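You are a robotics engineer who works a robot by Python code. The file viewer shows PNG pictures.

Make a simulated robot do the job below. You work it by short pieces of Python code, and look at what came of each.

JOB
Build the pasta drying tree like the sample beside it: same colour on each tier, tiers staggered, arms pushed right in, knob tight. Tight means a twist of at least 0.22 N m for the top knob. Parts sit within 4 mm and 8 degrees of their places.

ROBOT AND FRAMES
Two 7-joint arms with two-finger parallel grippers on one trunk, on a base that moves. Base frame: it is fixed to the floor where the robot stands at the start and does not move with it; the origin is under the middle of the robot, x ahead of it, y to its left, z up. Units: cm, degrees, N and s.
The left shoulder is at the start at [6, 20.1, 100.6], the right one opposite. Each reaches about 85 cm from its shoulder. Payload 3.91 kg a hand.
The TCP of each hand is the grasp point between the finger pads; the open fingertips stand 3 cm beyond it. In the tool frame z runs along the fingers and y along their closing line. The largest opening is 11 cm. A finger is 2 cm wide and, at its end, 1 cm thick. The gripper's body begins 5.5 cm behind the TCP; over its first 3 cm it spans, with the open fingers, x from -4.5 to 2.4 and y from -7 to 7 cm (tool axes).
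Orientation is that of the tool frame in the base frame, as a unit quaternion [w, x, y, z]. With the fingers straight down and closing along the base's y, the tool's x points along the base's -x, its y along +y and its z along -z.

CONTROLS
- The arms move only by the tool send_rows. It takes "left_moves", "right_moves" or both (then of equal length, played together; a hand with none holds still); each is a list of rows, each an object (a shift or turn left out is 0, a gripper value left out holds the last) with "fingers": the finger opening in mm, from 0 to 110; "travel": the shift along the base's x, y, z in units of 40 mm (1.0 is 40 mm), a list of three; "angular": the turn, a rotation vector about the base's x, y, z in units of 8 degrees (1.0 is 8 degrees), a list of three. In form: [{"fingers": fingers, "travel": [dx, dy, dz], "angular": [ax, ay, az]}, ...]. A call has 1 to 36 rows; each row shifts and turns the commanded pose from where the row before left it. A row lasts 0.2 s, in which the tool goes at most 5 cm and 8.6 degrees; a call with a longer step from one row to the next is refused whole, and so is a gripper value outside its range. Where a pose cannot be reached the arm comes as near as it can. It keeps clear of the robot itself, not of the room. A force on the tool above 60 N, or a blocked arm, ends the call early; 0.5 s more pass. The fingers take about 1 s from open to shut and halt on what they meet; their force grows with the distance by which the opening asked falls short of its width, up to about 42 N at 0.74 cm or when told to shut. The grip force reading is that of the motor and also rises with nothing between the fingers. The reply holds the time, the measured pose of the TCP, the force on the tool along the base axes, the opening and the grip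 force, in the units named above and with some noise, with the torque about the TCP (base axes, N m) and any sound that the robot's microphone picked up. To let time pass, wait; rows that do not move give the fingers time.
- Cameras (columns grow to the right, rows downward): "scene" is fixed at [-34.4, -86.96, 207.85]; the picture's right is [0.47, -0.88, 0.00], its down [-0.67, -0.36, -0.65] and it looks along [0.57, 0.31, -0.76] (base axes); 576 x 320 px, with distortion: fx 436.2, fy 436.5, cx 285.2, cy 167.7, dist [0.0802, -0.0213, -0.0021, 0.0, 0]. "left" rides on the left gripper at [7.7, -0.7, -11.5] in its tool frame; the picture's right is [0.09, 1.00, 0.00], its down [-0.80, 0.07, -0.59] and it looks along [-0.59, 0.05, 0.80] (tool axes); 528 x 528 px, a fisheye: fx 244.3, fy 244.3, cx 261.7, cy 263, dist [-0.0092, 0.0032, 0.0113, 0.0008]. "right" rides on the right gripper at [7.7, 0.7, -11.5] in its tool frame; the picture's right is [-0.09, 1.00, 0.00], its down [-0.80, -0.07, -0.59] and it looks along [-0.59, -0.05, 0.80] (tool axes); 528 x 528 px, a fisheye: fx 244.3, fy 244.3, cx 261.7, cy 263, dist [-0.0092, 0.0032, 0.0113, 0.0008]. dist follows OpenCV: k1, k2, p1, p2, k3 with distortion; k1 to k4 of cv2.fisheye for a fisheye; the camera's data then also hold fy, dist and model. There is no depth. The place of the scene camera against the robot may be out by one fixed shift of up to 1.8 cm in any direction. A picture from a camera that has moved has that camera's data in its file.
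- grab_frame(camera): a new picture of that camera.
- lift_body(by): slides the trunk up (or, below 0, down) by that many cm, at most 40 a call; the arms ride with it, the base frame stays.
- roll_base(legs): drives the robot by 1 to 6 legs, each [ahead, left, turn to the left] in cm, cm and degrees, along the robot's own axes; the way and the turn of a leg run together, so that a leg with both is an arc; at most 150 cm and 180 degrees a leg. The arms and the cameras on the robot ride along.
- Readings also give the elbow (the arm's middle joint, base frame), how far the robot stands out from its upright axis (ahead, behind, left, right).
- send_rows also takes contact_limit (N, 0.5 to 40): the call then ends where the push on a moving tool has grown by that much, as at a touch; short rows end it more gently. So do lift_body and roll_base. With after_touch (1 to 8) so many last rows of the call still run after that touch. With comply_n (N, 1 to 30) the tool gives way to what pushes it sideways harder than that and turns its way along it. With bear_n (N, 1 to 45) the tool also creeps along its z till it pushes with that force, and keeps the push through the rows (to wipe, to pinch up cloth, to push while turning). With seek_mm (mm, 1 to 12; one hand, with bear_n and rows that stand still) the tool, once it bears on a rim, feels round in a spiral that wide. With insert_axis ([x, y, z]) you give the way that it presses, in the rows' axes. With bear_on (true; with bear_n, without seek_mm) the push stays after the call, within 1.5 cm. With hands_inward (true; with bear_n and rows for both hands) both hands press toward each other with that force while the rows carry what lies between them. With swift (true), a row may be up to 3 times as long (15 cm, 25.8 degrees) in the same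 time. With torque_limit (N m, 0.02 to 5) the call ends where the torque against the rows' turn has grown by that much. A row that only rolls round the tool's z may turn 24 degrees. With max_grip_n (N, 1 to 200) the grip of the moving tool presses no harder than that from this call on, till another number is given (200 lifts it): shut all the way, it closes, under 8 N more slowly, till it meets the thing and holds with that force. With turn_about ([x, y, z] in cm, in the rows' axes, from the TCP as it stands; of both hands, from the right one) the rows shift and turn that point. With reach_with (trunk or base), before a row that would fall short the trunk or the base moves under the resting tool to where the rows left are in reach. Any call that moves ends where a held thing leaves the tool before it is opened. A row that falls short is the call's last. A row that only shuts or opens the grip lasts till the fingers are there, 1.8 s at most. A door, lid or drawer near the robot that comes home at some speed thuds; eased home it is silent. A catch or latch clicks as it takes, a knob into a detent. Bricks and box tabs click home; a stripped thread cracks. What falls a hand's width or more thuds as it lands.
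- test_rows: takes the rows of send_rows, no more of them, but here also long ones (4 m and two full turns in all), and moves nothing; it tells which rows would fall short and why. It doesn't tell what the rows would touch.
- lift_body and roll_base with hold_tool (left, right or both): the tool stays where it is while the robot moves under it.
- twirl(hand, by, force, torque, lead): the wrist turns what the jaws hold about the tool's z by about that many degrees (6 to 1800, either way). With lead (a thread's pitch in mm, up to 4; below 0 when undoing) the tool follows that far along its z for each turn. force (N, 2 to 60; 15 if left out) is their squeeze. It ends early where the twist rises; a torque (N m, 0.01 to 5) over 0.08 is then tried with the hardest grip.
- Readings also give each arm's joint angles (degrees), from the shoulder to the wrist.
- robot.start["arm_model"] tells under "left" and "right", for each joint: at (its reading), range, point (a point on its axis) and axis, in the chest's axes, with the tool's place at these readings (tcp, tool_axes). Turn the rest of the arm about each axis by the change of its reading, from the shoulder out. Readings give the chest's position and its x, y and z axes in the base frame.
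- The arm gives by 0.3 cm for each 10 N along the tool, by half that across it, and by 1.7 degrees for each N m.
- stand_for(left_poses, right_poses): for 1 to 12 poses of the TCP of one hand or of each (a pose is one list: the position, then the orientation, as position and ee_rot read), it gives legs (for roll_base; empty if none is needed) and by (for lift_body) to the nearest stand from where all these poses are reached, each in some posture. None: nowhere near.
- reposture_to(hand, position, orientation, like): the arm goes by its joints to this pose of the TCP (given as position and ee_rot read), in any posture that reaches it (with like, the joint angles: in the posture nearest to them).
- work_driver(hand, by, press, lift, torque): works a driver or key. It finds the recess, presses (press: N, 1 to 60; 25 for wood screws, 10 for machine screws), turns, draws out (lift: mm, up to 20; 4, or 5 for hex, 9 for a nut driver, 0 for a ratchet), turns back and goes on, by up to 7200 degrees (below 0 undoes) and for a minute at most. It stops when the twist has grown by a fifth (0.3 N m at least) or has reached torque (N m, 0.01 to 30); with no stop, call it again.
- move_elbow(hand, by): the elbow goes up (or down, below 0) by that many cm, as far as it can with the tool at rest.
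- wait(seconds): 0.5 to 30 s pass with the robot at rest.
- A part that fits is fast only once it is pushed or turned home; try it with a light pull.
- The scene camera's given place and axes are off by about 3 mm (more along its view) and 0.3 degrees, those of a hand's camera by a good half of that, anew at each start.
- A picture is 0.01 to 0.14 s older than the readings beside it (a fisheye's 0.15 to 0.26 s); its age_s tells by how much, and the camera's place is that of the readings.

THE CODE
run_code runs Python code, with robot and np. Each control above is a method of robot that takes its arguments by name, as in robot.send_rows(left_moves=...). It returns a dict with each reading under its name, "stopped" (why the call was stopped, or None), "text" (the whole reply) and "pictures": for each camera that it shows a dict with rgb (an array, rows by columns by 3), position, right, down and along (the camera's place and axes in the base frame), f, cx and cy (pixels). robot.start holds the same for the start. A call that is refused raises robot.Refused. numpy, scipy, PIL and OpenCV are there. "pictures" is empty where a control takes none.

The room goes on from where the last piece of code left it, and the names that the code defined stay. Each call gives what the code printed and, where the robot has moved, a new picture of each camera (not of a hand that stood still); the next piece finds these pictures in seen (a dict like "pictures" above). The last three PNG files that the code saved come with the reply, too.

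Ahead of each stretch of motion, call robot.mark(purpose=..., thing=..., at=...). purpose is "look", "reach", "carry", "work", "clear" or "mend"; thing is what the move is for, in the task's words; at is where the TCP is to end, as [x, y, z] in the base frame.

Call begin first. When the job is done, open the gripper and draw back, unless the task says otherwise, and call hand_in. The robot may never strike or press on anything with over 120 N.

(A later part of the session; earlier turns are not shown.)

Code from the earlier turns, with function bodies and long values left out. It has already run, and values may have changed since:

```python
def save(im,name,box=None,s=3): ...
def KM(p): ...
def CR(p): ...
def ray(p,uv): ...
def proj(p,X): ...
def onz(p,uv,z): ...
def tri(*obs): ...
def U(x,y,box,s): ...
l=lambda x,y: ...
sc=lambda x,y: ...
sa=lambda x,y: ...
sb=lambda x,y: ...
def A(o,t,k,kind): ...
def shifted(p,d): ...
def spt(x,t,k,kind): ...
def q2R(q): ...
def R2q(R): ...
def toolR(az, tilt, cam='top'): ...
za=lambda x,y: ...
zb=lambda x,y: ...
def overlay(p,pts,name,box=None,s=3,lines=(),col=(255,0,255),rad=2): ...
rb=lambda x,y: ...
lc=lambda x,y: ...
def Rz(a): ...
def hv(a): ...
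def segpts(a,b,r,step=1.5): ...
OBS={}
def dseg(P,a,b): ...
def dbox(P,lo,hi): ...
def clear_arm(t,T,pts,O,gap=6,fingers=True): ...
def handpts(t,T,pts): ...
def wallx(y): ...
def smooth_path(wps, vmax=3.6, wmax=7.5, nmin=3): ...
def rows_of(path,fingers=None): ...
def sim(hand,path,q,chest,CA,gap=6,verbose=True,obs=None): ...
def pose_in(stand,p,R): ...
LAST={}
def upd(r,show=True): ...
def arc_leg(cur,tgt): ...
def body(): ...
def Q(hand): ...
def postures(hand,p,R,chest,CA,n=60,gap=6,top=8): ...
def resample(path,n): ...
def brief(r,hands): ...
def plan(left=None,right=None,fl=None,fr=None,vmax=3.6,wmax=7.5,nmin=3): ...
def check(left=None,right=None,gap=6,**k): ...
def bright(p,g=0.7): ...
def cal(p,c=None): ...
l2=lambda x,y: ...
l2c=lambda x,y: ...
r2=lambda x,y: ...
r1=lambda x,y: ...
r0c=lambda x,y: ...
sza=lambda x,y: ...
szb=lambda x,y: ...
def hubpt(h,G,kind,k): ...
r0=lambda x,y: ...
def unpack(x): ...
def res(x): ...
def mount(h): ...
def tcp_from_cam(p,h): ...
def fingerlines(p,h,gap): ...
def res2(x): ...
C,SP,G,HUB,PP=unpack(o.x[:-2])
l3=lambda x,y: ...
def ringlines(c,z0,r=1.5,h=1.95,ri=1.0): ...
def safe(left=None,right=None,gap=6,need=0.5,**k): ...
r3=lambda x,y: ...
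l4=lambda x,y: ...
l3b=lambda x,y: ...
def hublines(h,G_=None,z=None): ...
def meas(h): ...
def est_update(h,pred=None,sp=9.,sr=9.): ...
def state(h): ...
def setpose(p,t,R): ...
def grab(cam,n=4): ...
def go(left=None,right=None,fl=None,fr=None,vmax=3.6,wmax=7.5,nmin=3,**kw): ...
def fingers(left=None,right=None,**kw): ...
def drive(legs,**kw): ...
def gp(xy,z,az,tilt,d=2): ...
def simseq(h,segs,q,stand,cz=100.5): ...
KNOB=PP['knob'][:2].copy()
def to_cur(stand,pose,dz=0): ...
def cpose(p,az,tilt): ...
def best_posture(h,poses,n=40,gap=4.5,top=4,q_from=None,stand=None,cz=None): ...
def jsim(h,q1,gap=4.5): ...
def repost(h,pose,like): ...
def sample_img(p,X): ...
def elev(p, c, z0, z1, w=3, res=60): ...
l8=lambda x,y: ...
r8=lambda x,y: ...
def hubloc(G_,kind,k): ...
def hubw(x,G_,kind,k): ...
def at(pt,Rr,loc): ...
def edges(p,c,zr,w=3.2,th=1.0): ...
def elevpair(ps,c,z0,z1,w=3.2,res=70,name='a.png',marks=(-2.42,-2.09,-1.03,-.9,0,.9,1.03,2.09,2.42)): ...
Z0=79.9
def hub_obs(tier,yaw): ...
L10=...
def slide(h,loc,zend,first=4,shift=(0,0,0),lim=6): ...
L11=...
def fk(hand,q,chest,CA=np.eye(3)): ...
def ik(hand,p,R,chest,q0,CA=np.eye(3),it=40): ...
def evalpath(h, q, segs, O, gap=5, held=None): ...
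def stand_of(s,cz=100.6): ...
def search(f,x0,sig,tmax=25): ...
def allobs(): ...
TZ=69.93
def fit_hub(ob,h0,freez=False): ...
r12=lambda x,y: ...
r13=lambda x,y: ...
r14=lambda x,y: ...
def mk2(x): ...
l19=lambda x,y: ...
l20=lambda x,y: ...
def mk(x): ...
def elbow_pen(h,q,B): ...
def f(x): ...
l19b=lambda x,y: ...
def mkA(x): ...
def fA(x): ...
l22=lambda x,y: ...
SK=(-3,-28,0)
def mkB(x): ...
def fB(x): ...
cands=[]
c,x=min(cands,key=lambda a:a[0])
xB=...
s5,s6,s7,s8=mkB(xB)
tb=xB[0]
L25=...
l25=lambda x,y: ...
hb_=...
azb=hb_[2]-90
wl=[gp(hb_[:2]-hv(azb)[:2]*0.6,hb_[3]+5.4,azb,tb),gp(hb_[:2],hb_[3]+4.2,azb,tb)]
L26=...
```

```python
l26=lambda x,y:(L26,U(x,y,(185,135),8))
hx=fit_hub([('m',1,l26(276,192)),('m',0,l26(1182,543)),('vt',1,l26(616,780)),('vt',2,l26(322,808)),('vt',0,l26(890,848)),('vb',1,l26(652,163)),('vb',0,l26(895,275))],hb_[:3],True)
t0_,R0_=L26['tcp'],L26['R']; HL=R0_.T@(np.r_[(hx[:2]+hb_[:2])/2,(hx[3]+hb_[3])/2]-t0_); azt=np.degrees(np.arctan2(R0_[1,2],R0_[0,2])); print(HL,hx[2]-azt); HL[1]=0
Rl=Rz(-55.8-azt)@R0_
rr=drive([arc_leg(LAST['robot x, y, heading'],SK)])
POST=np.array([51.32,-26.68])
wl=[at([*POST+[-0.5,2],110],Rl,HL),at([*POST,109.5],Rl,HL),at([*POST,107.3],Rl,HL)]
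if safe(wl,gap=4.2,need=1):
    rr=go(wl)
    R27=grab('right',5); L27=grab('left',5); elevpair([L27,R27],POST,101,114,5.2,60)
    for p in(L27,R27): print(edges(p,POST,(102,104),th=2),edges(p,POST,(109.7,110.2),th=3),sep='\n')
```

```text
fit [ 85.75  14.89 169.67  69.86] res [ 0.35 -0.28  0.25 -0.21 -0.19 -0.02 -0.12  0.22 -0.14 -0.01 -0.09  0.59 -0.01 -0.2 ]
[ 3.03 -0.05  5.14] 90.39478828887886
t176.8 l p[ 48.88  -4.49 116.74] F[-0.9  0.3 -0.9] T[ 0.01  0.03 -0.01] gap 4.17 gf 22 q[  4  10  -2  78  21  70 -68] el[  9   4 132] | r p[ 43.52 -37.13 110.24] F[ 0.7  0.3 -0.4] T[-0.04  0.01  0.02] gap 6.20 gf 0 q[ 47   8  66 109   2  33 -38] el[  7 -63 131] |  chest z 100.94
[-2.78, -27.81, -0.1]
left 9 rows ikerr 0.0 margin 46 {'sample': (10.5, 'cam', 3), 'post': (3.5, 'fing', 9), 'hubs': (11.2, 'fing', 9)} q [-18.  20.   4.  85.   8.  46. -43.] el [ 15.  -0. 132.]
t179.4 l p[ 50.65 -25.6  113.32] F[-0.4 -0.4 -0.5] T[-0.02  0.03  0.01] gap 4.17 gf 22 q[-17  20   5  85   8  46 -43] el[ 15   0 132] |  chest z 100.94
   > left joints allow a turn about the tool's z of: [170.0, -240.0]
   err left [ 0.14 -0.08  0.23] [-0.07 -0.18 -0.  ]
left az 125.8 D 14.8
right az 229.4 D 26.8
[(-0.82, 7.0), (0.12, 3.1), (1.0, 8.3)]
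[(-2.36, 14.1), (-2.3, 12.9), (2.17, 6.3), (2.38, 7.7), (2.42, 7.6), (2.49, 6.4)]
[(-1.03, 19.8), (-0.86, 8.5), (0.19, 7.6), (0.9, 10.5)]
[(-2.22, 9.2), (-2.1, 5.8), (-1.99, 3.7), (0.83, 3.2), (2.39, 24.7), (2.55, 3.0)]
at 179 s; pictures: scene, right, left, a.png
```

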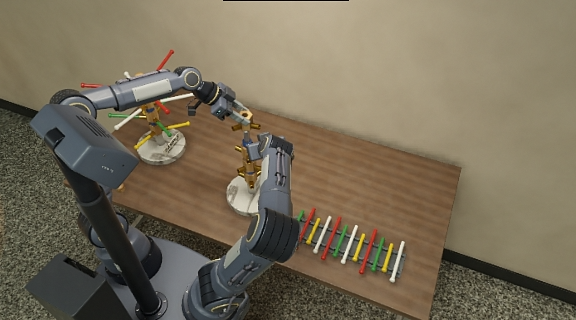

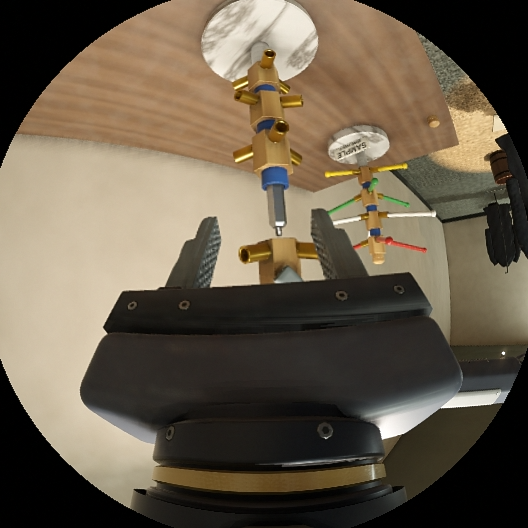

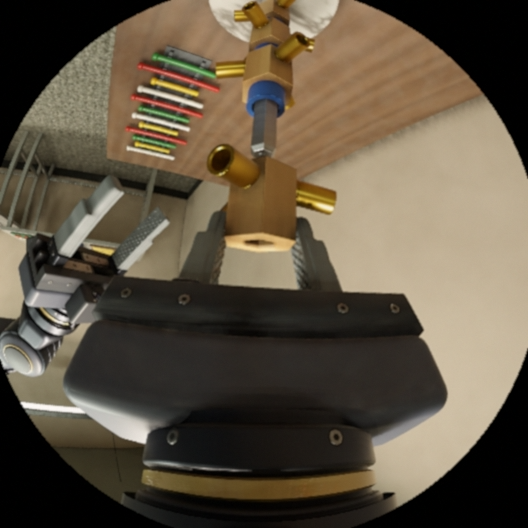

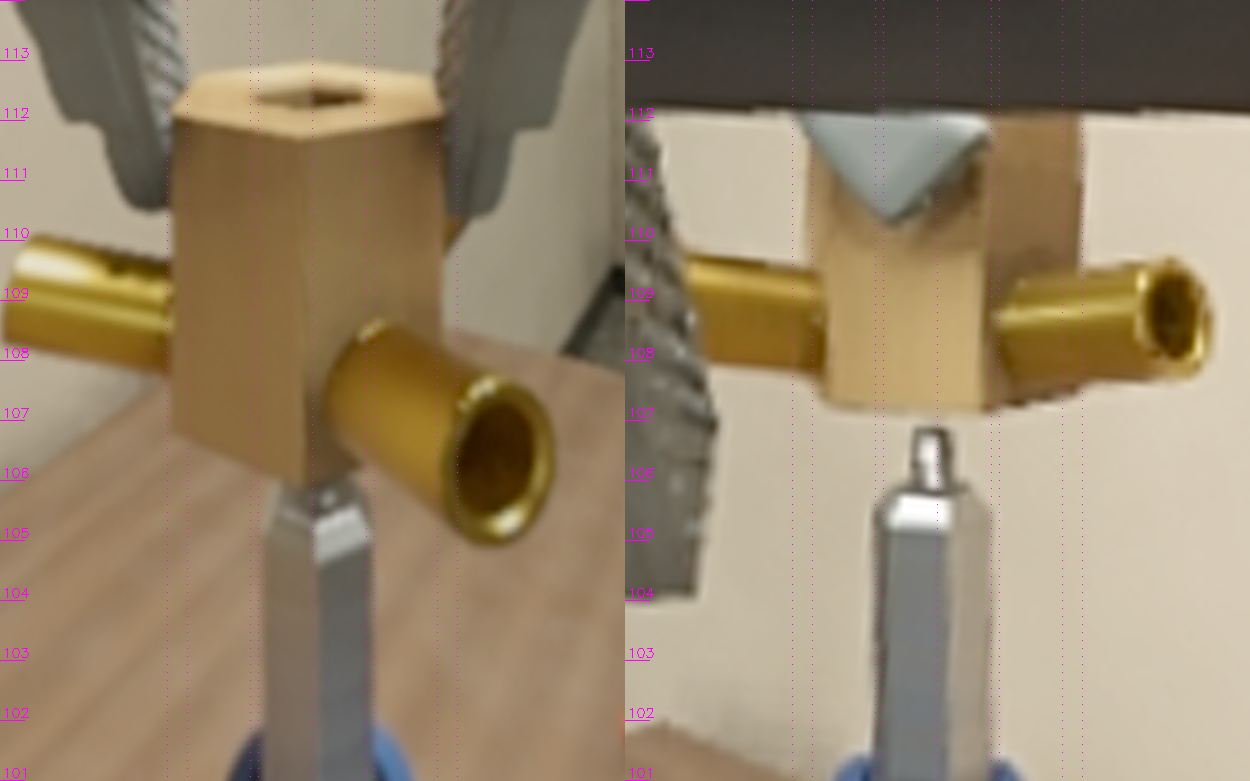

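```python
rr=slide('left',HL,Z0+21,first=4.5,shift=(-0.17,-0.045,0),lim=7)
```

```text
t182.1 l p[ 50.38 -25.51 108.66] F[ 3.4 -2.4  0.5] T[-0.09 -0.13  0.06] gap 4.17 gf 22 q[-14  22   6  92  10  38 -48] el[ 15   0 131] |  chest z 100.88
   > left joints allow a turn about the tool's z of: [170.0, -250.0]
   err left [-0.    0.1  -0.14] [-0.13 -0.35  0.08]
t183.5 l p[ 50.45 -25.67 106.72] F[ 2.3 -1.7  4.2] T[-0.04  0.06  0.01] gap 4.17 gf 22 q[-13  23   7  94  11  36 -50] el[ 16   0 131] |  chest z 100.89
   > left joints allow a turn about the tool's z of: [170.0, -250.0]
   err left [-0.04 -0.04  0.3 ] [-0.11 -0.17 -0.06]
bottom at [ 51.34 -26.81 100.72] expected 100.9
at 184 s; pictures: scene, left
```

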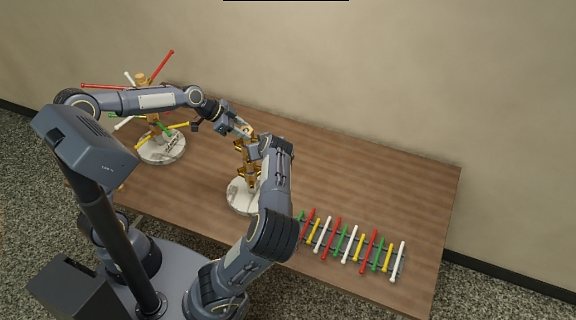

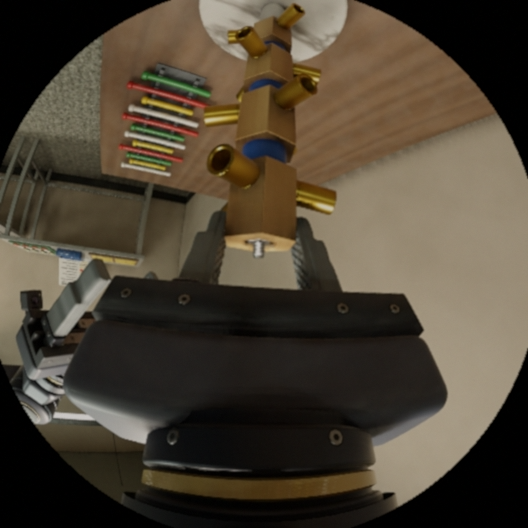

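```python
t,R=state('left'); robot.mark(purpose='clear',thing='fourth hub',at=(t-hv(-56)*4+[0,0,5]).round(1).tolist())
rr=fingers(left=62)
OBS['hubs']=np.vstack([hub_obs(i,214.2+60*(i%2)) for i in range(4)])
X,e=tri((cal(L10),(380,203)),(cal(L11),(401,258))); print(X,e)
elevpair([L11,L10],KNOB,68,75,3,90,marks=(-1.6,0,1.6))
R28=grab('right',5); L28=grab('left',5); elevpair([L28,R28],POST,100,109,4,75,name='b.png')
```

```text
t184.7 l p[ 50.42 -25.65 106.76] F[-0.2  0.  -0.1] T[-0.02 -0.01  0.  ] gap 6.16 gf 0 q[-13  23   7  94  11  36 -49] el[ 16   0 131] |  chest z 100.88
   > left_mean force: [0.16, -0.49, -0.31]
   > right_mean force: [-0.05, 0.29, -0.07]
   > left joints allow a turn about the tool's z of: [170.0, -250.0]
[29.17 19.8  72.17] [0.09, 0.09]
left az 238.2 D 20.7
left az 233.4 D 23.4
left az 126.4 D 14.9
right az 229.4 D 26.8
at 185 s; pictures: scene, left, a.png, b.png
```

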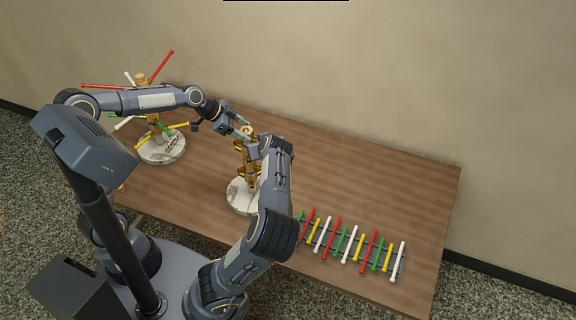

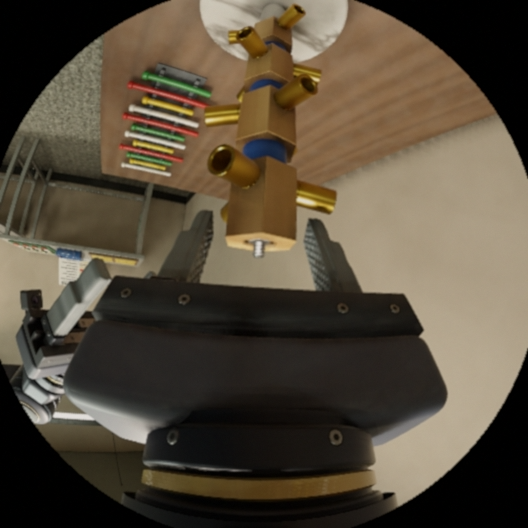

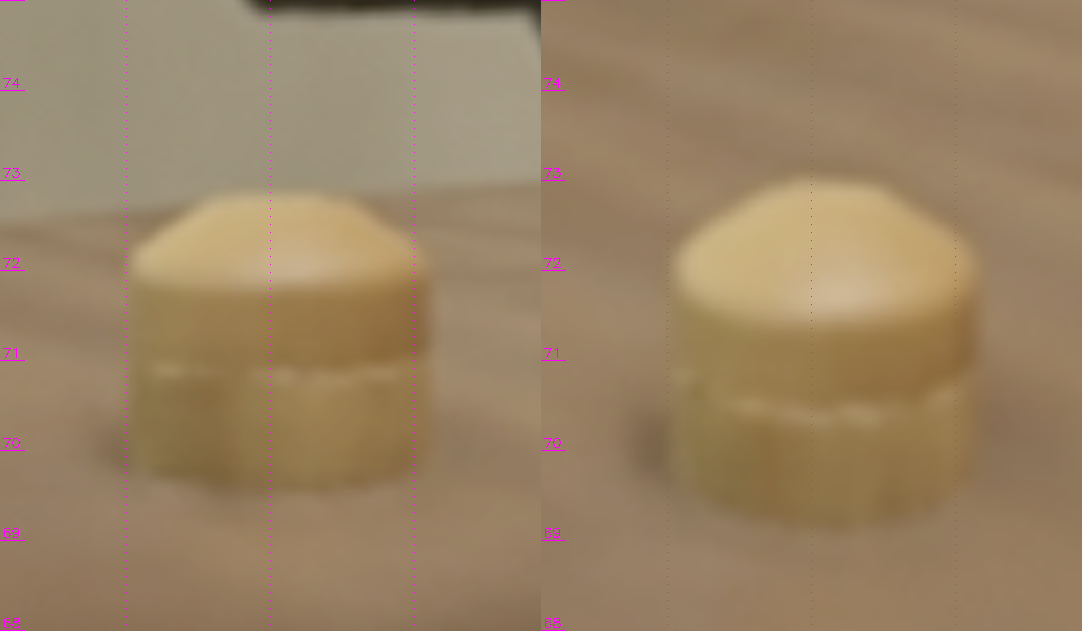

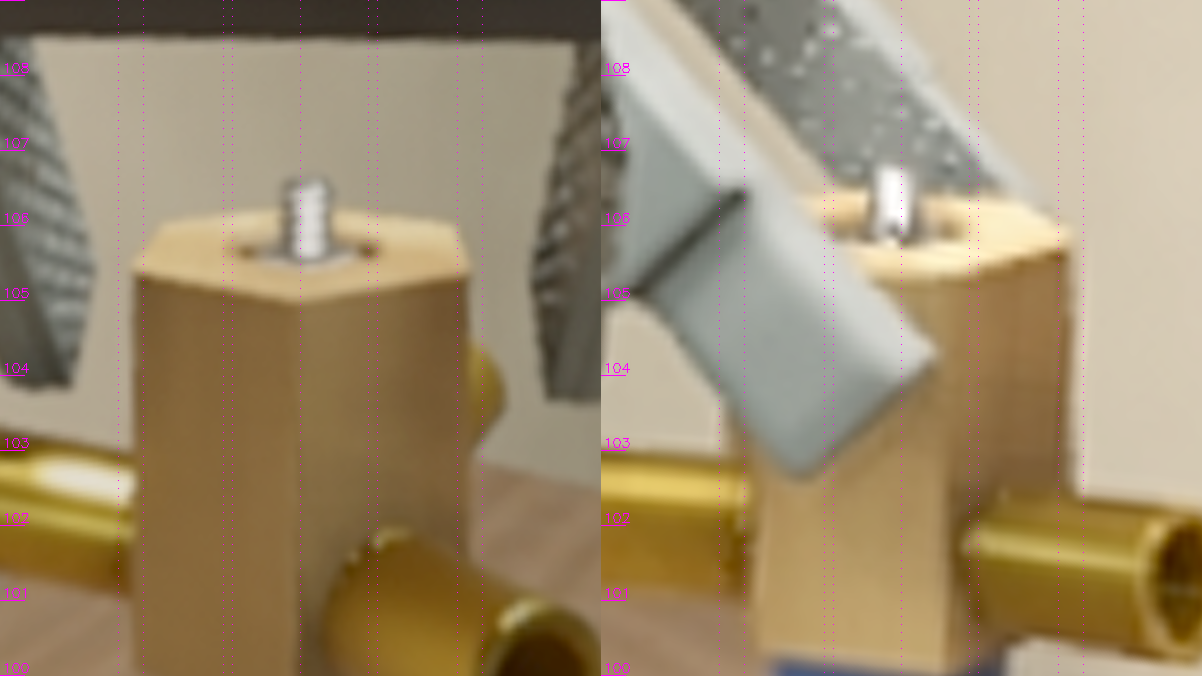

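```python
KNOB=np.array([29.98,20.85]); B=body(); O_=allobs()
def mk(x): return [(t-hv(-56)*2.5+[0,0,5.5],R),(x[:3],toolR(x[3],x[4],'under')),gp(KNOB+[-3.5,-3],x[6],x[5],0),gp(KNOB+[-0.8,0],77.5,x[5],0)]
def f(x): return evalpath('left',Q('left'),[(mk(x)[:1],B,False),(mk(x)[1:]+[gp(KNOB,71.3,x[5],0)],B,True)],O_,5.5)
xs=search(f,[33,-6,108,-30,15,-15,88],[3,3,3,12,6,10,3],12)
wl=mk(xs)
if safe(wl,gap=6,need=0.8):
    robot.mark(purpose='reach',thing='top knob',at=[30,20.9,73.3])
    rr=go(wl,fl=56)
    L29=grab('left',4); overlay(cal(bright(L29)),[np.r_[KNOB,TZ+2.9]],'a.png',(210,140,320,240),9,ringlines(KNOB,TZ,1.67,2.1,0.7))
```

```text
717 tries cost 25.3 [ 41.3  -9.5  97.5 -47.   24.1  -4.2  84.6] {'n': 26, 'mg': 32, 'jump': 6, 'cl': 2.0, 'q': array([ 31,  38, -22, 105,   0,  24, -51])}
left 22 rows ikerr 0.0 margin 32 {'sample': (1.8, 'body', 16), 'post': (1.7, 'fing', 0), 'hubs': (0.5, 'fing', 0)} q [ 27.  28. -26. 108.  -3.  32. -50.] el [ 18.   9. 127.]
at 185 s; pictures: scene
```

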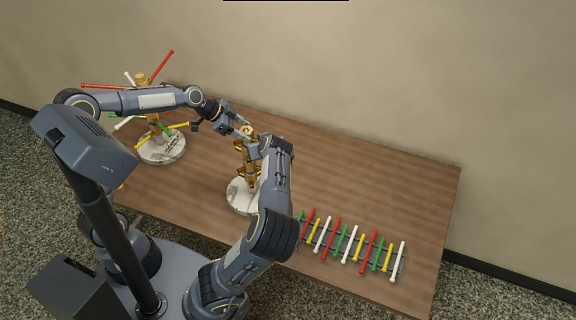

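```python
wl=[(t-hv(-56)*4.5+[0,0,3],R),(np.array([38,-8,100.]),toolR(-35,22,'under')),gp(KNOB+[-4,-4],84.5,-8,0),gp(KNOB+[-0.8,0],77,-8,0)]
if safe(wl,gap=6,need=0.45):
    robot.mark(purpose='reach',thing='top knob',at=[30,20.9,73.3])
    rr=go(wl,fl=60)
    L29=grab('left',4); overlay(cal(bright(L29)),[np.r_[KNOB,TZ+2.9]],'a.png',(210,140,320,240),9,ringlines(KNOB,TZ,1.67,2.1,0.7))
```

```text
left 20 rows ikerr 0.0 margin 29 {'sample': (2.2, 'fore', 20), 'post': (1.7, 'fing', 0), 'hubs': (0.5, 'fing', 0), 'table': (14.6, '', 20)} q [ 28.  28. -25. 108.  -3.  31. -53.] el [ 18.   9. 126.]
t189.9 l p[29.12 20.88 78.65] F[ 0.6 -1.1  0. ] T[-0.02  0.01 -0.03] gap 5.98 gf 0 q[ 29  28 -23 108  -5  31 -52] el[ 17  10 126] |  chest z 100.87
   > left joints allow a turn about the tool's z of: [160.0, -280.0]
   err left [-0.02  0.02 -0.33] [-0.24  0.03 -0.02]
at 190 s; pictures: scene, left, a.png
```

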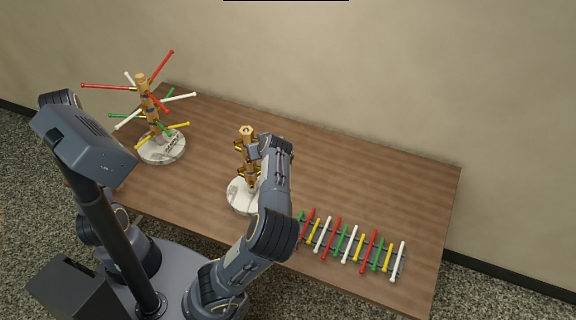

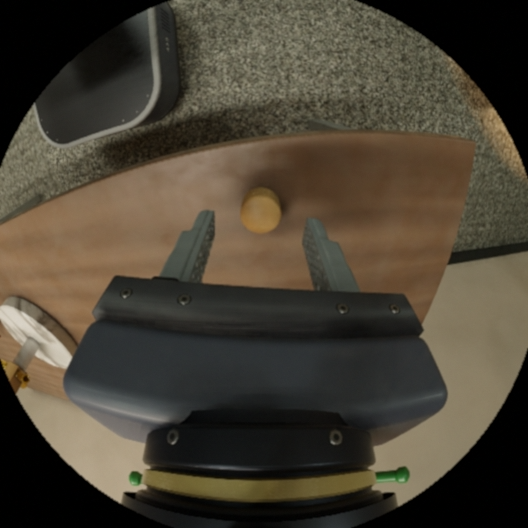

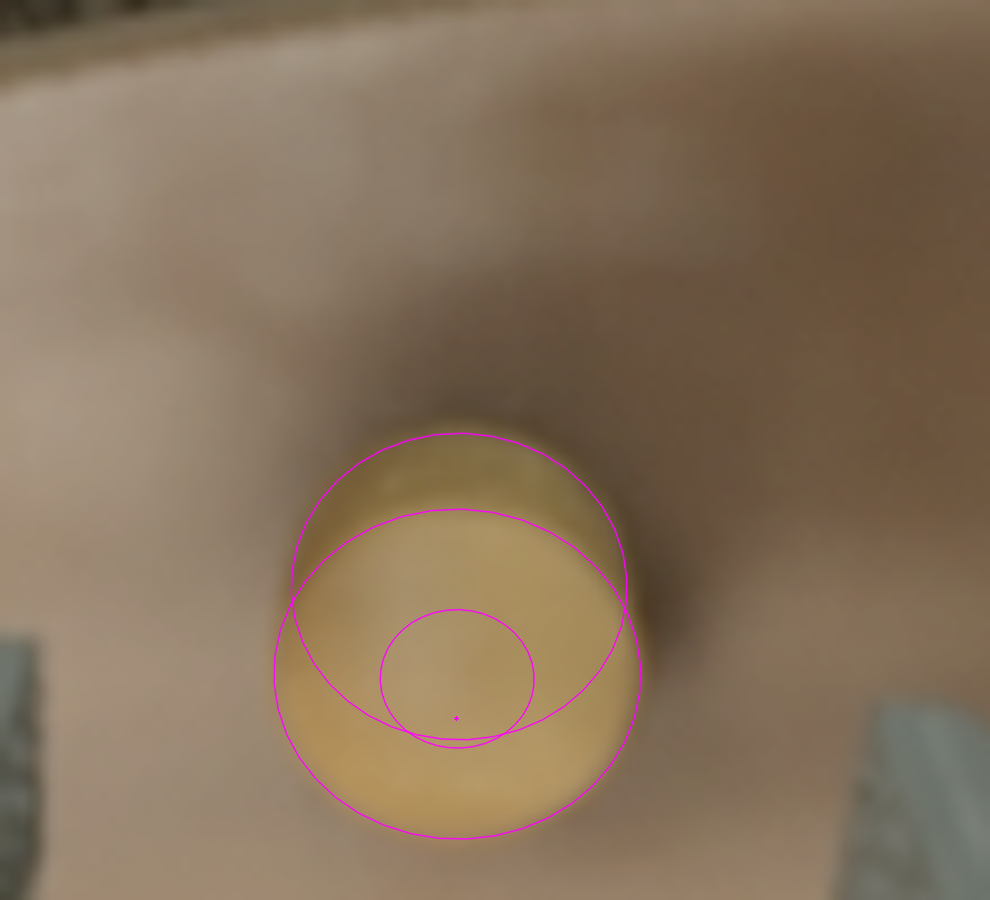

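```python
KNOB=KNOB+[-0.03,0]; Rk=toolR(-8,0,'under')
wl=[(np.r_[KNOB,TZ+5.5],Rk),(np.r_[KNOB,TZ+3.45],Rk)]
rr=go(wl,vmax=1.8); rr=fingers(left=0,max_grip_n=25)
L30=grab('left',4); t,R=state('left'); overlay(cal(bright(L30)),[],'a.png',(210,170,320,270),9,ringlines(t[:2],TZ,1.7,2.1,0.7)); print(t)
```

```text
t191.2 l p[29.92 20.78 73.4 ] F[-0.5 -0.1  0.4] T[0.   0.02 0.01] gap 5.98 gf 0 q[ 32  37 -20 105  -3  25 -53] el[ 20  11 123] |  chest z 100.87
   > left joints allow a turn about the tool's z of: [160.0, -280.0]
   err left [-0.02 -0.11  0.05] [-0.23  0.04 -0.02]
t192.8 l p[29.93 20.77 73.39] F[-0.8  0.2  0.2] T[-0.01  0.    0.  ] gap 3.27 gf 25 q[ 32  37 -21 105  -4  24 -52] el[ 21  11 122] |  chest z 100.87
   > left_mean force: [-0.03, 0.01, 0.14]
   > right_mean force: [-0.05, -0.06, 0.05]
   > left joints allow a turn about the tool's z of: [160.0, -280.0]
[29.92 20.78 73.43]
at 193 s; pictures: scene, left, a.png
```

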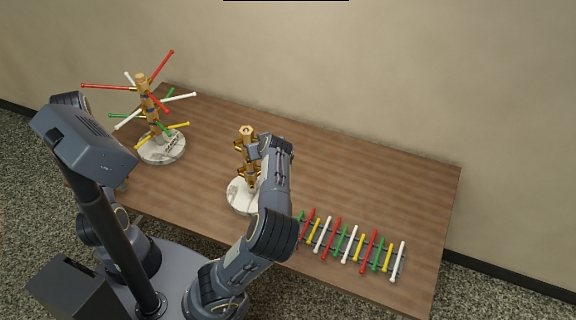

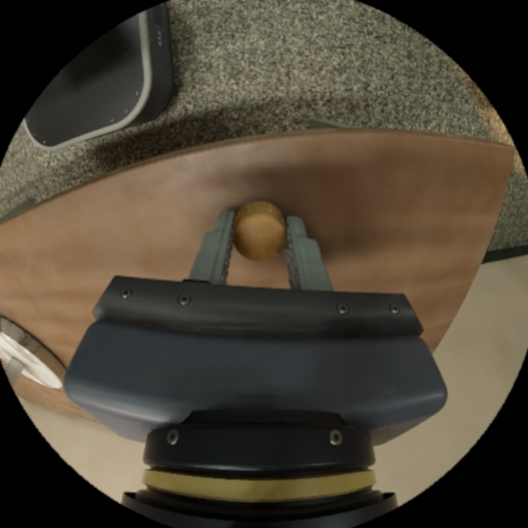

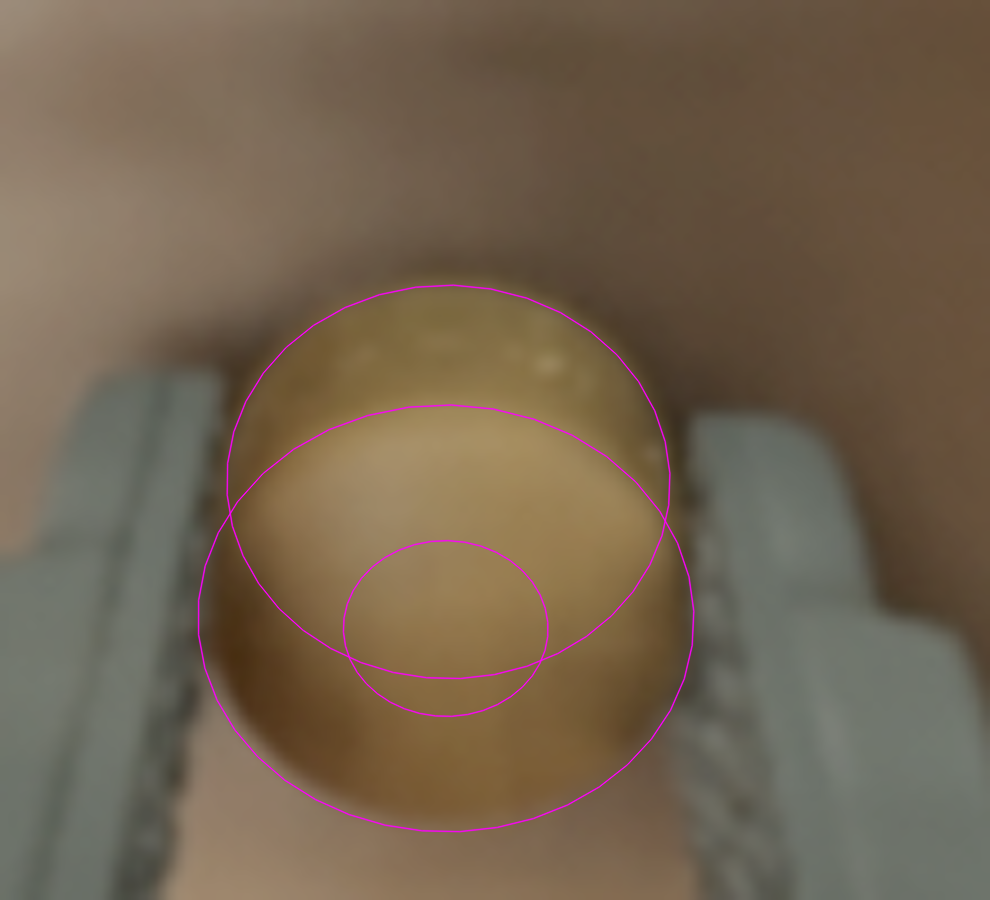

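```python
KL=np.array([0.03,0,73.43-TZ]); Rk=toolR(125,0,'under')
wl=[(t+[-1,-0.5,5],R),gp(KNOB+[-4,-5],85,-8,0),gp([34,-8],104,20,0),gp([46,-21],113,100,0),at([*POST,109.3],Rk,KL),at([*POST,107.2],Rk,KL)]
if safe(wl,gap=3.3,need=1.2):
    robot.mark(purpose='carry',thing='top knob',at=[51.3,-26.7,110])
    rr=go(wl)
    R31=grab('right',5); L31=grab('left',5); elevpair([L31,R31],POST,103,112,4,75,marks=(-1.7,0,1.7))
    for p in(L31,R31): print(edges(p,POST,(106.1,106.6),th=3),edges(p,POST,(107.3,107.6),th=3),sep='\n')
```

```text
left 30 rows ikerr 0.0 margin 16 {'sample': (2.0, 'fore', 1), 'post': (1.2, 'fing', 30), 'hubs': (1.8, 'fing', 30), 'table': (9.0, '', 0)} q [-36.  47. -14.  46.  -8.  97. 150.] el [ 23. -13. 128.]
t199.8 l p[ 51.28 -26.58 110.5 ] F[-1.2 -0.7 -0.2] T[-0.01  0.01  0.02] gap 3.27 gf 24 q[-35  46 -12  47  -9  96 151] el[ 23 -13 128] |  chest z 100.83
   > left joints allow a turn about the tool's z of: [340.0, -30.0]
   err left [ 0.07  0.17 -0.22] [-0.17  0.02 -0.12]
left az 309.9 D 7.6
right az 229.4 D 26.8
[(-2.83, 7.4), (-1.87, 5.3), (-0.91, 3.1), (1.88, 8.1), (2.03, 5.8)]
[(-2.88, 7.8), (-1.76, 3.1), (-1.52, 3.0), (-1.45, 4.2), (-1.4, 5.0), (-1.33, 4.2), (-1.26, 3.5), (-1.19, 3.2), (1.36, 3.3), (1.44, 4.0), (1.5, 4.7), (1.57, 4.8), (1.62, 4.4), (2.05, 7.7)]
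[(-0.73, 3.6), (-0.45, 5.9), (-0.15, 4.1), (0.11, 3.5), (0.27, 4.2), (0.61, 4.6), (0.72, 4.6), (0.83, 3.5)]
[(-2.05, 3.2), (-1.88, 12.1), (-1.76, 5.2), (0.05, 4.2), (0.15, 5.6), (1.3, 3.2), (1.49, 16.3)]
at 200 s; pictures: scene, left, a.png
```

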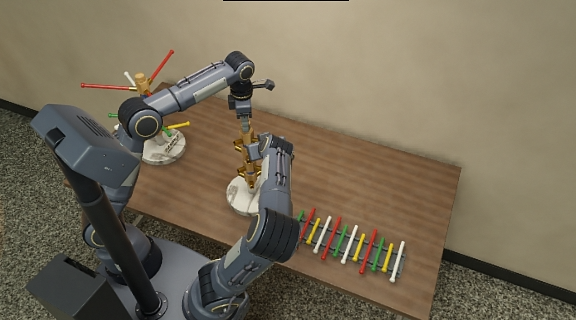

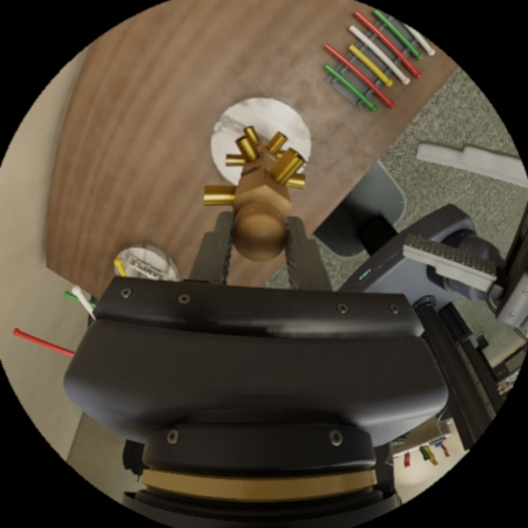

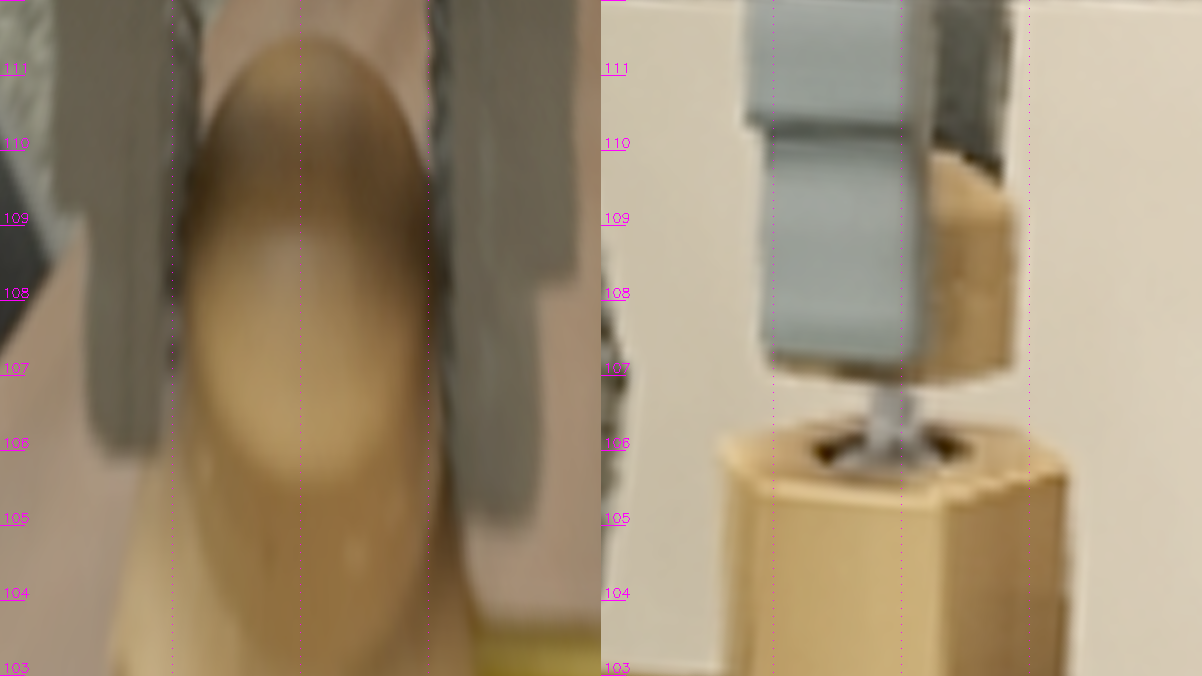

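```python
t,R=state('left')
overlay(cal(bright(L31)),[],'a.png',(195,135,325,270),8,hublines([*POST,274.2],z=100.8)+ringlines((t+R@KL)[:2],(t+R@KL)[2],1.68,2.1,0.3)); print(t+R@KL)
```

```text
[ 51.38 -26.54 107.01]
at 200 s; pictures: a.png
```

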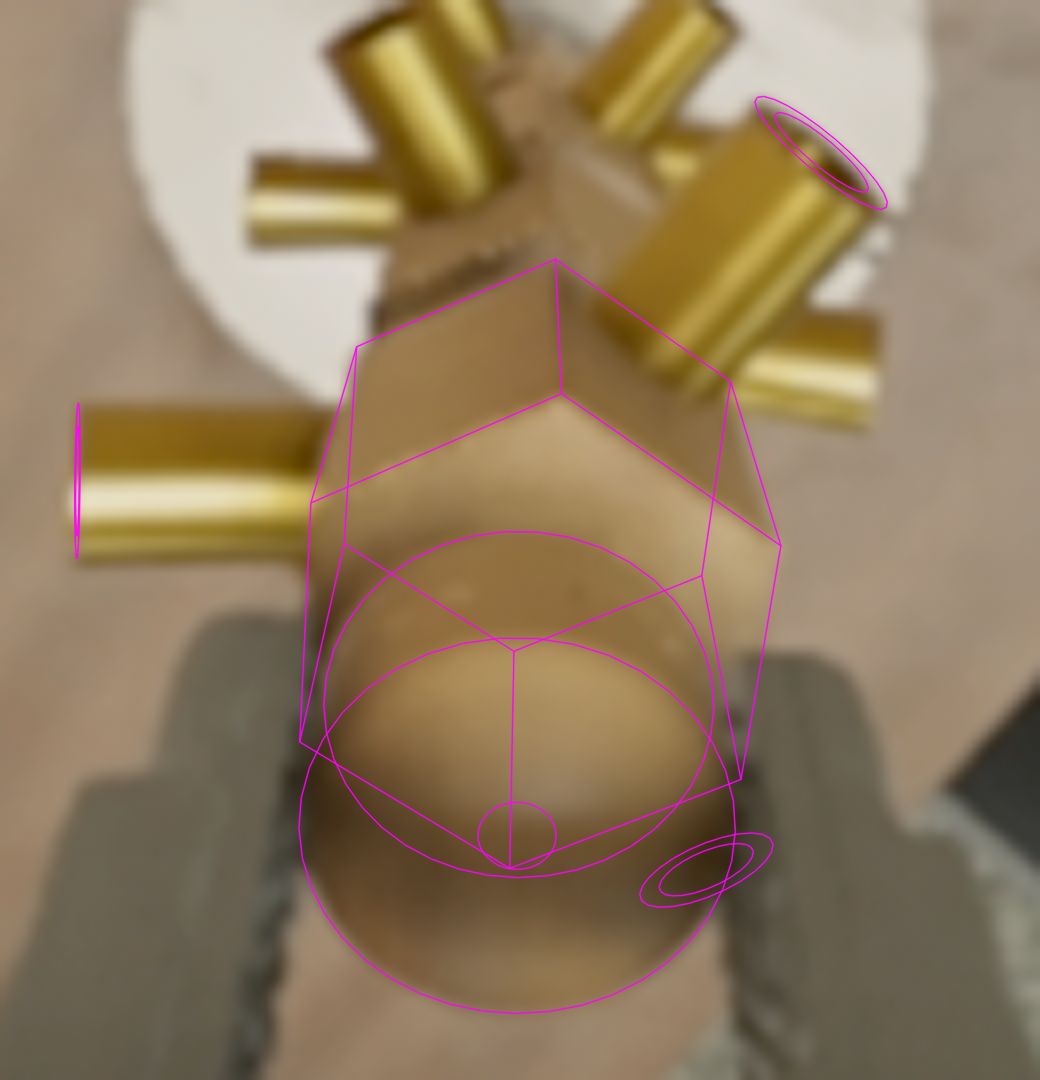

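```python
t,R=state('left'); d=np.array([-0.06,-0.14,0])
rr=go([(t+d+[0,0,-0.1],R),(t+d+[0,0,-1.1],R)],vmax=0.2,contact_limit=4)
print('knob bottom',state('left')[0]+R@KL)
R32=grab('right',5); elevpair([R31,R32],POST,103,112,4,75,marks=(-1.7,0,1.7))
```

```text
t201.7 l p[ 51.13 -26.72 110.11] F[ 1.2 -0.8  0.8] T[-0.05 -0.06  0.02] gap 3.27 gf 25 q[-36  46 -12  49  -9  95 151] el[ 23 -13 128] |  chest z 100.83
   > left joints allow a turn about the tool's z of: [340.0, -30.0]
   > stopped in row 7 (left hand): the force on the tool changed by as much as was asked; the commanded pose now lies on the row's line, as far along as the tool got
   at left [ 51.26 -26.7  110.19] short [ 0.04  0.05 -0.78]
knob bottom [ 51.28 -26.73 106.69]
right az 229.4 D 26.8
right az 229.4 D 26.8
at 202 s; pictures: scene, left, a.png
```

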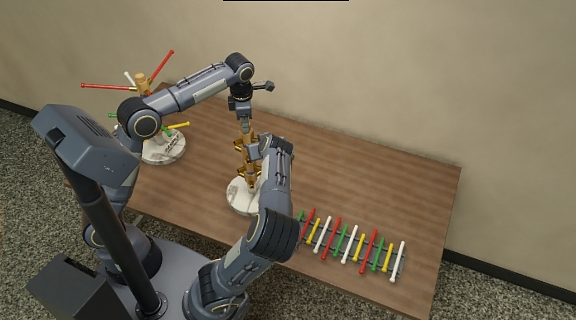

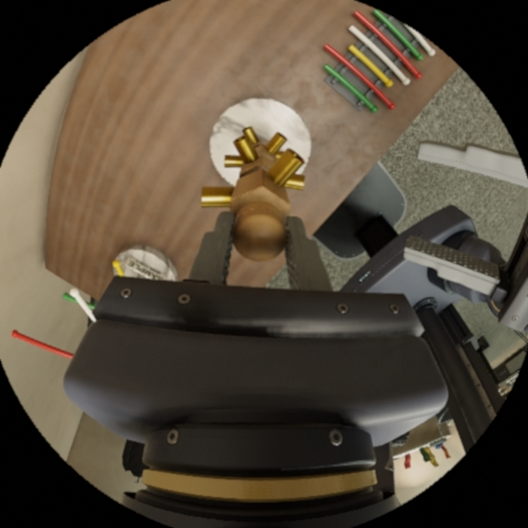

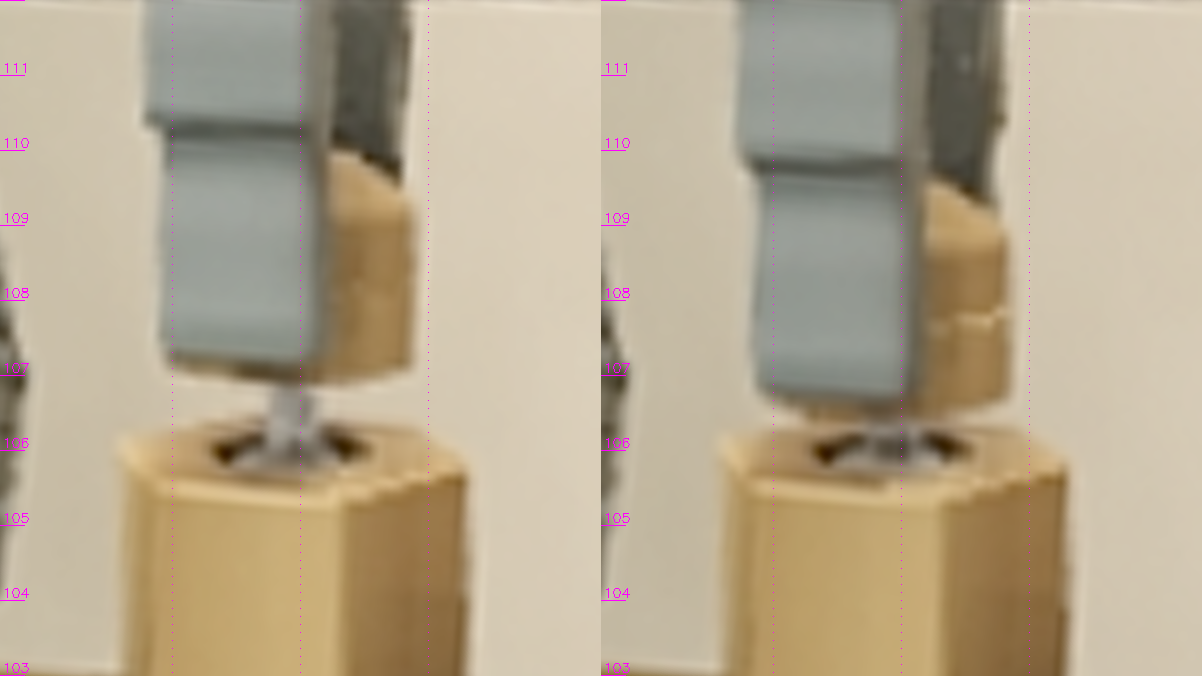

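```python
robot.mark(purpose='work',thing='top knob',at=[51.3,-26.7,109.3])
z_before=state('left')[0][2]
rows=[dict(travel=[0.06/4,-0.05/4,0])]+[dict(angular=[0,0,-1.0])]+[dict(angular=[0,0,-2.0]) for _ in range(18)]+[dict(angular=[0,0,-1.0])]
rr=upd(robot.send_rows(left_moves=rows,bear_n=4,torque_limit=0.15),False); brief(rr,['left']); est_update('left'); print(state('left')[0],z_before)
R33=grab('right',5); elevpair([R32,R33],POST,103,112,4,75,marks=(-1.7,0,1.7))
```

```text
t206.3 l p[ 51.3  -26.82 109.7 ] F[ 3.2 -1.3  3.5] T[ 0.05 -0.02  0.  ] gap 3.27 gf 24 q[ -16   49   36   49  -41  101 -138] el[ 28  -6 124] |  chest z 100.83
   > left joints allow a turn about the tool's z of: [40.0, -330.0]
[ 51.38 -26.78 109.76] 110.18731340119496
right az 229.4 D 26.8
right az 229.4 D 26.8
at 206 s; pictures: scene, left, a.png
```

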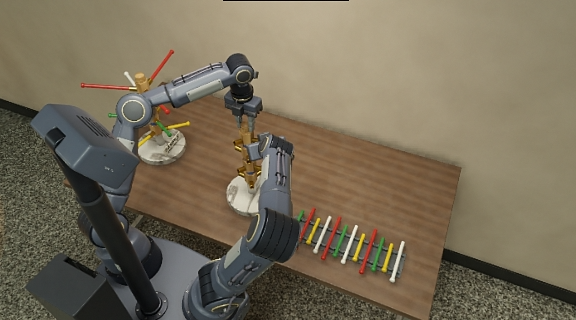

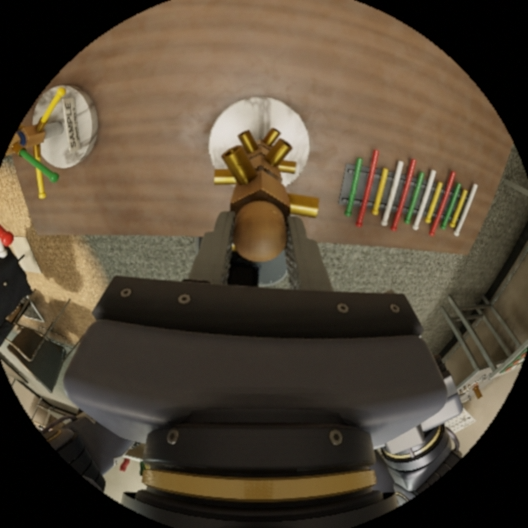

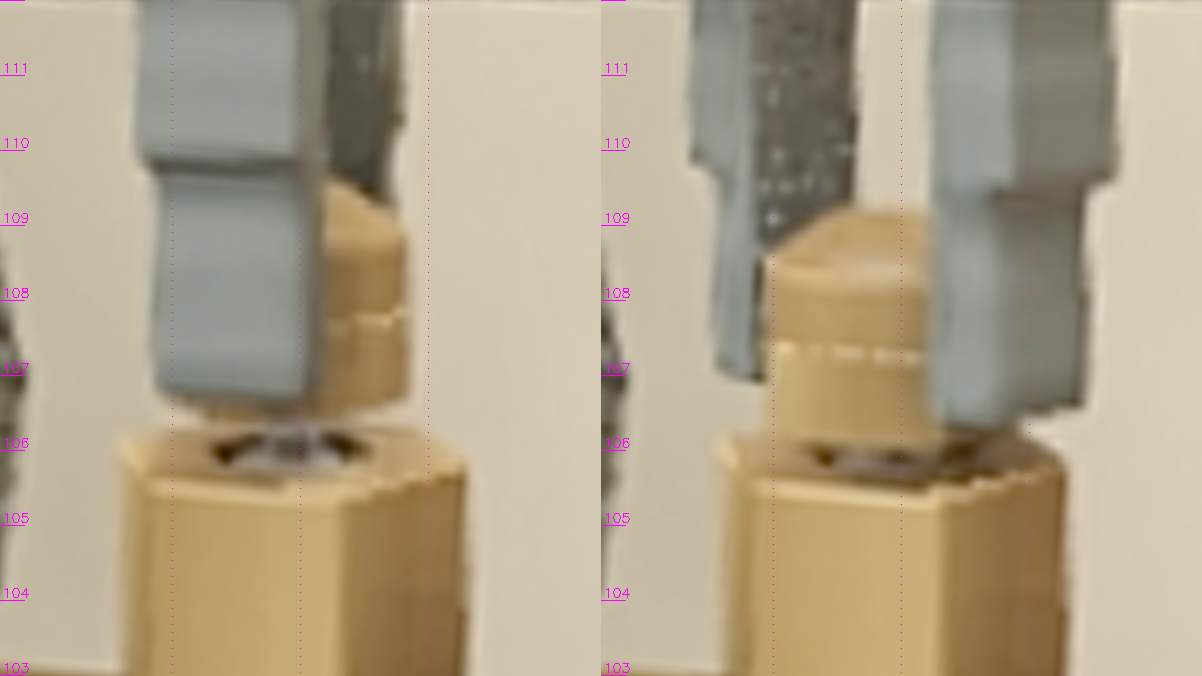

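```python
rr=upd(robot.twirl(hand='left',by=900,force=15,torque=0.33,lead=2.0),False); brief(rr,['left']); est_update('left'); print(state('left')[0])
R34=grab('right',5); elevpair([R33,R34],POST,103,112,4,75,marks=(-1.7,0,1.7))
```

```text
t267.5 l p[ 51.25 -26.68 109.48] F[ 0.6  0.4 -1. ] T[-0.02  0.01  0.  ] gap 5.15 gf 0 q[ -20   47   24   49  -34   99 -142] el[ 27  -8 125] |  chest z 100.83
   > left_mean force: [-0.73, -0.09, -0.32]
   > right_mean force: [-0.05, -0.01, 0.04]
   > fingers rolled: 900.0
   > strokes: 6
[ 51.4  -26.71 109.51]
right az 229.4 D 26.8
right az 229.4 D 26.8
at 267 s; pictures: scene, left, a.png
```

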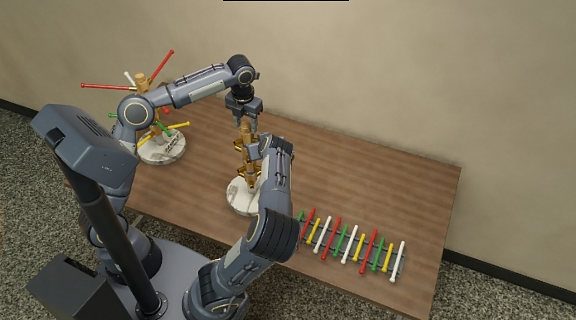

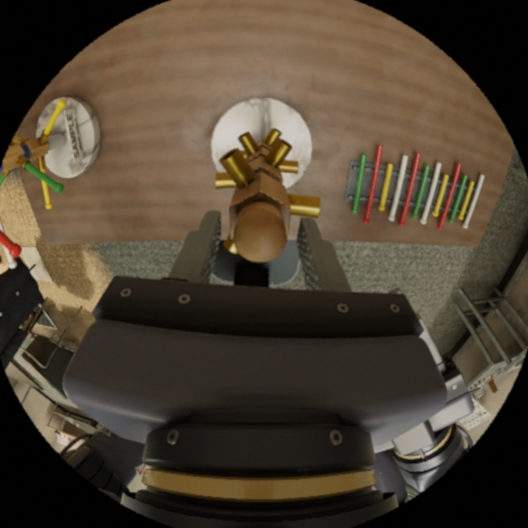

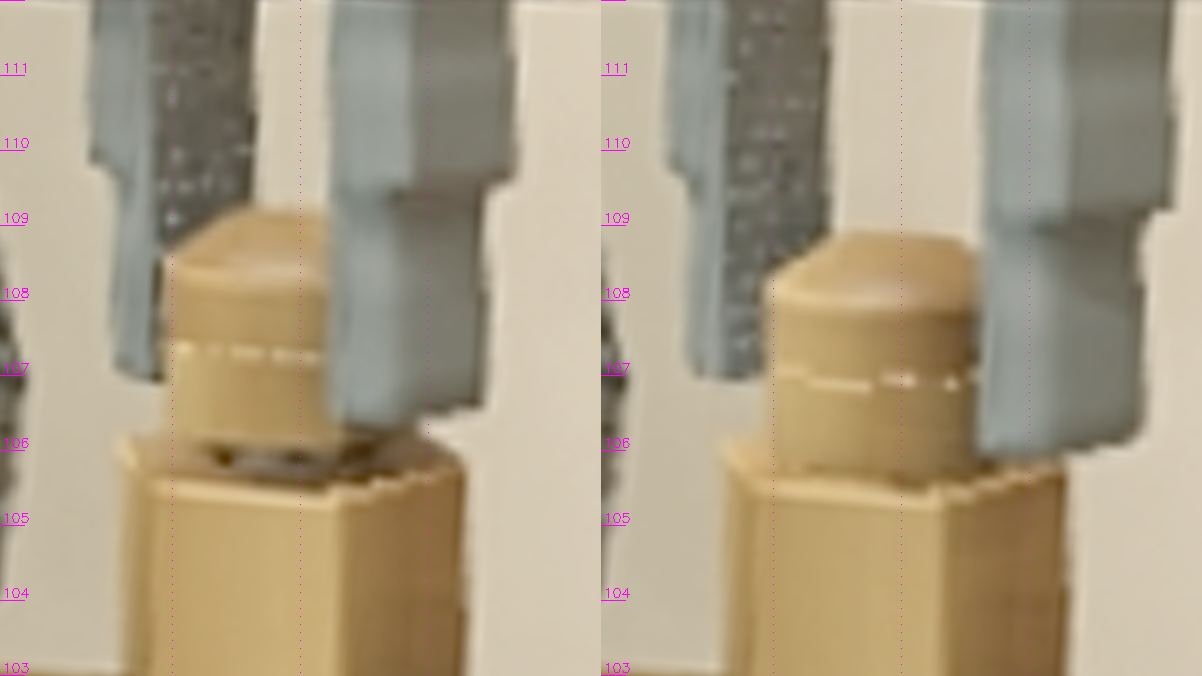

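```python
rr=upd(robot.twirl(hand='left',by=540,force=20,torque=0.33,lead=1.25),False); brief(rr,['left']); est_update('left'); print(state('left')[0])
R35=grab('right',5); elevpair([R34,R35],POST,96,112,6,50,marks=(-1.7,0,1.7))
```

```text
t322.6 l p[ 51.26 -26.85 109.59] F[ 0.  -0.2  0.4] T[-0.02  0.01  0.02] gap 5.13 gf 0 q[-30  45   0  50 -17  95 -15] el[ 24 -11 127] |  chest z 100.83
   > left_mean force: [0.08, 0.34, -0.28]
   > right_mean force: [-0.23, 0.02, -0.13]
   > fingers rolled: 395.0
   > strokes: 6
[ 51.27 -26.79 109.57]
right az 229.4 D 26.8
right az 229.4 D 26.8
at 323 s; pictures: scene, left, a.png
```

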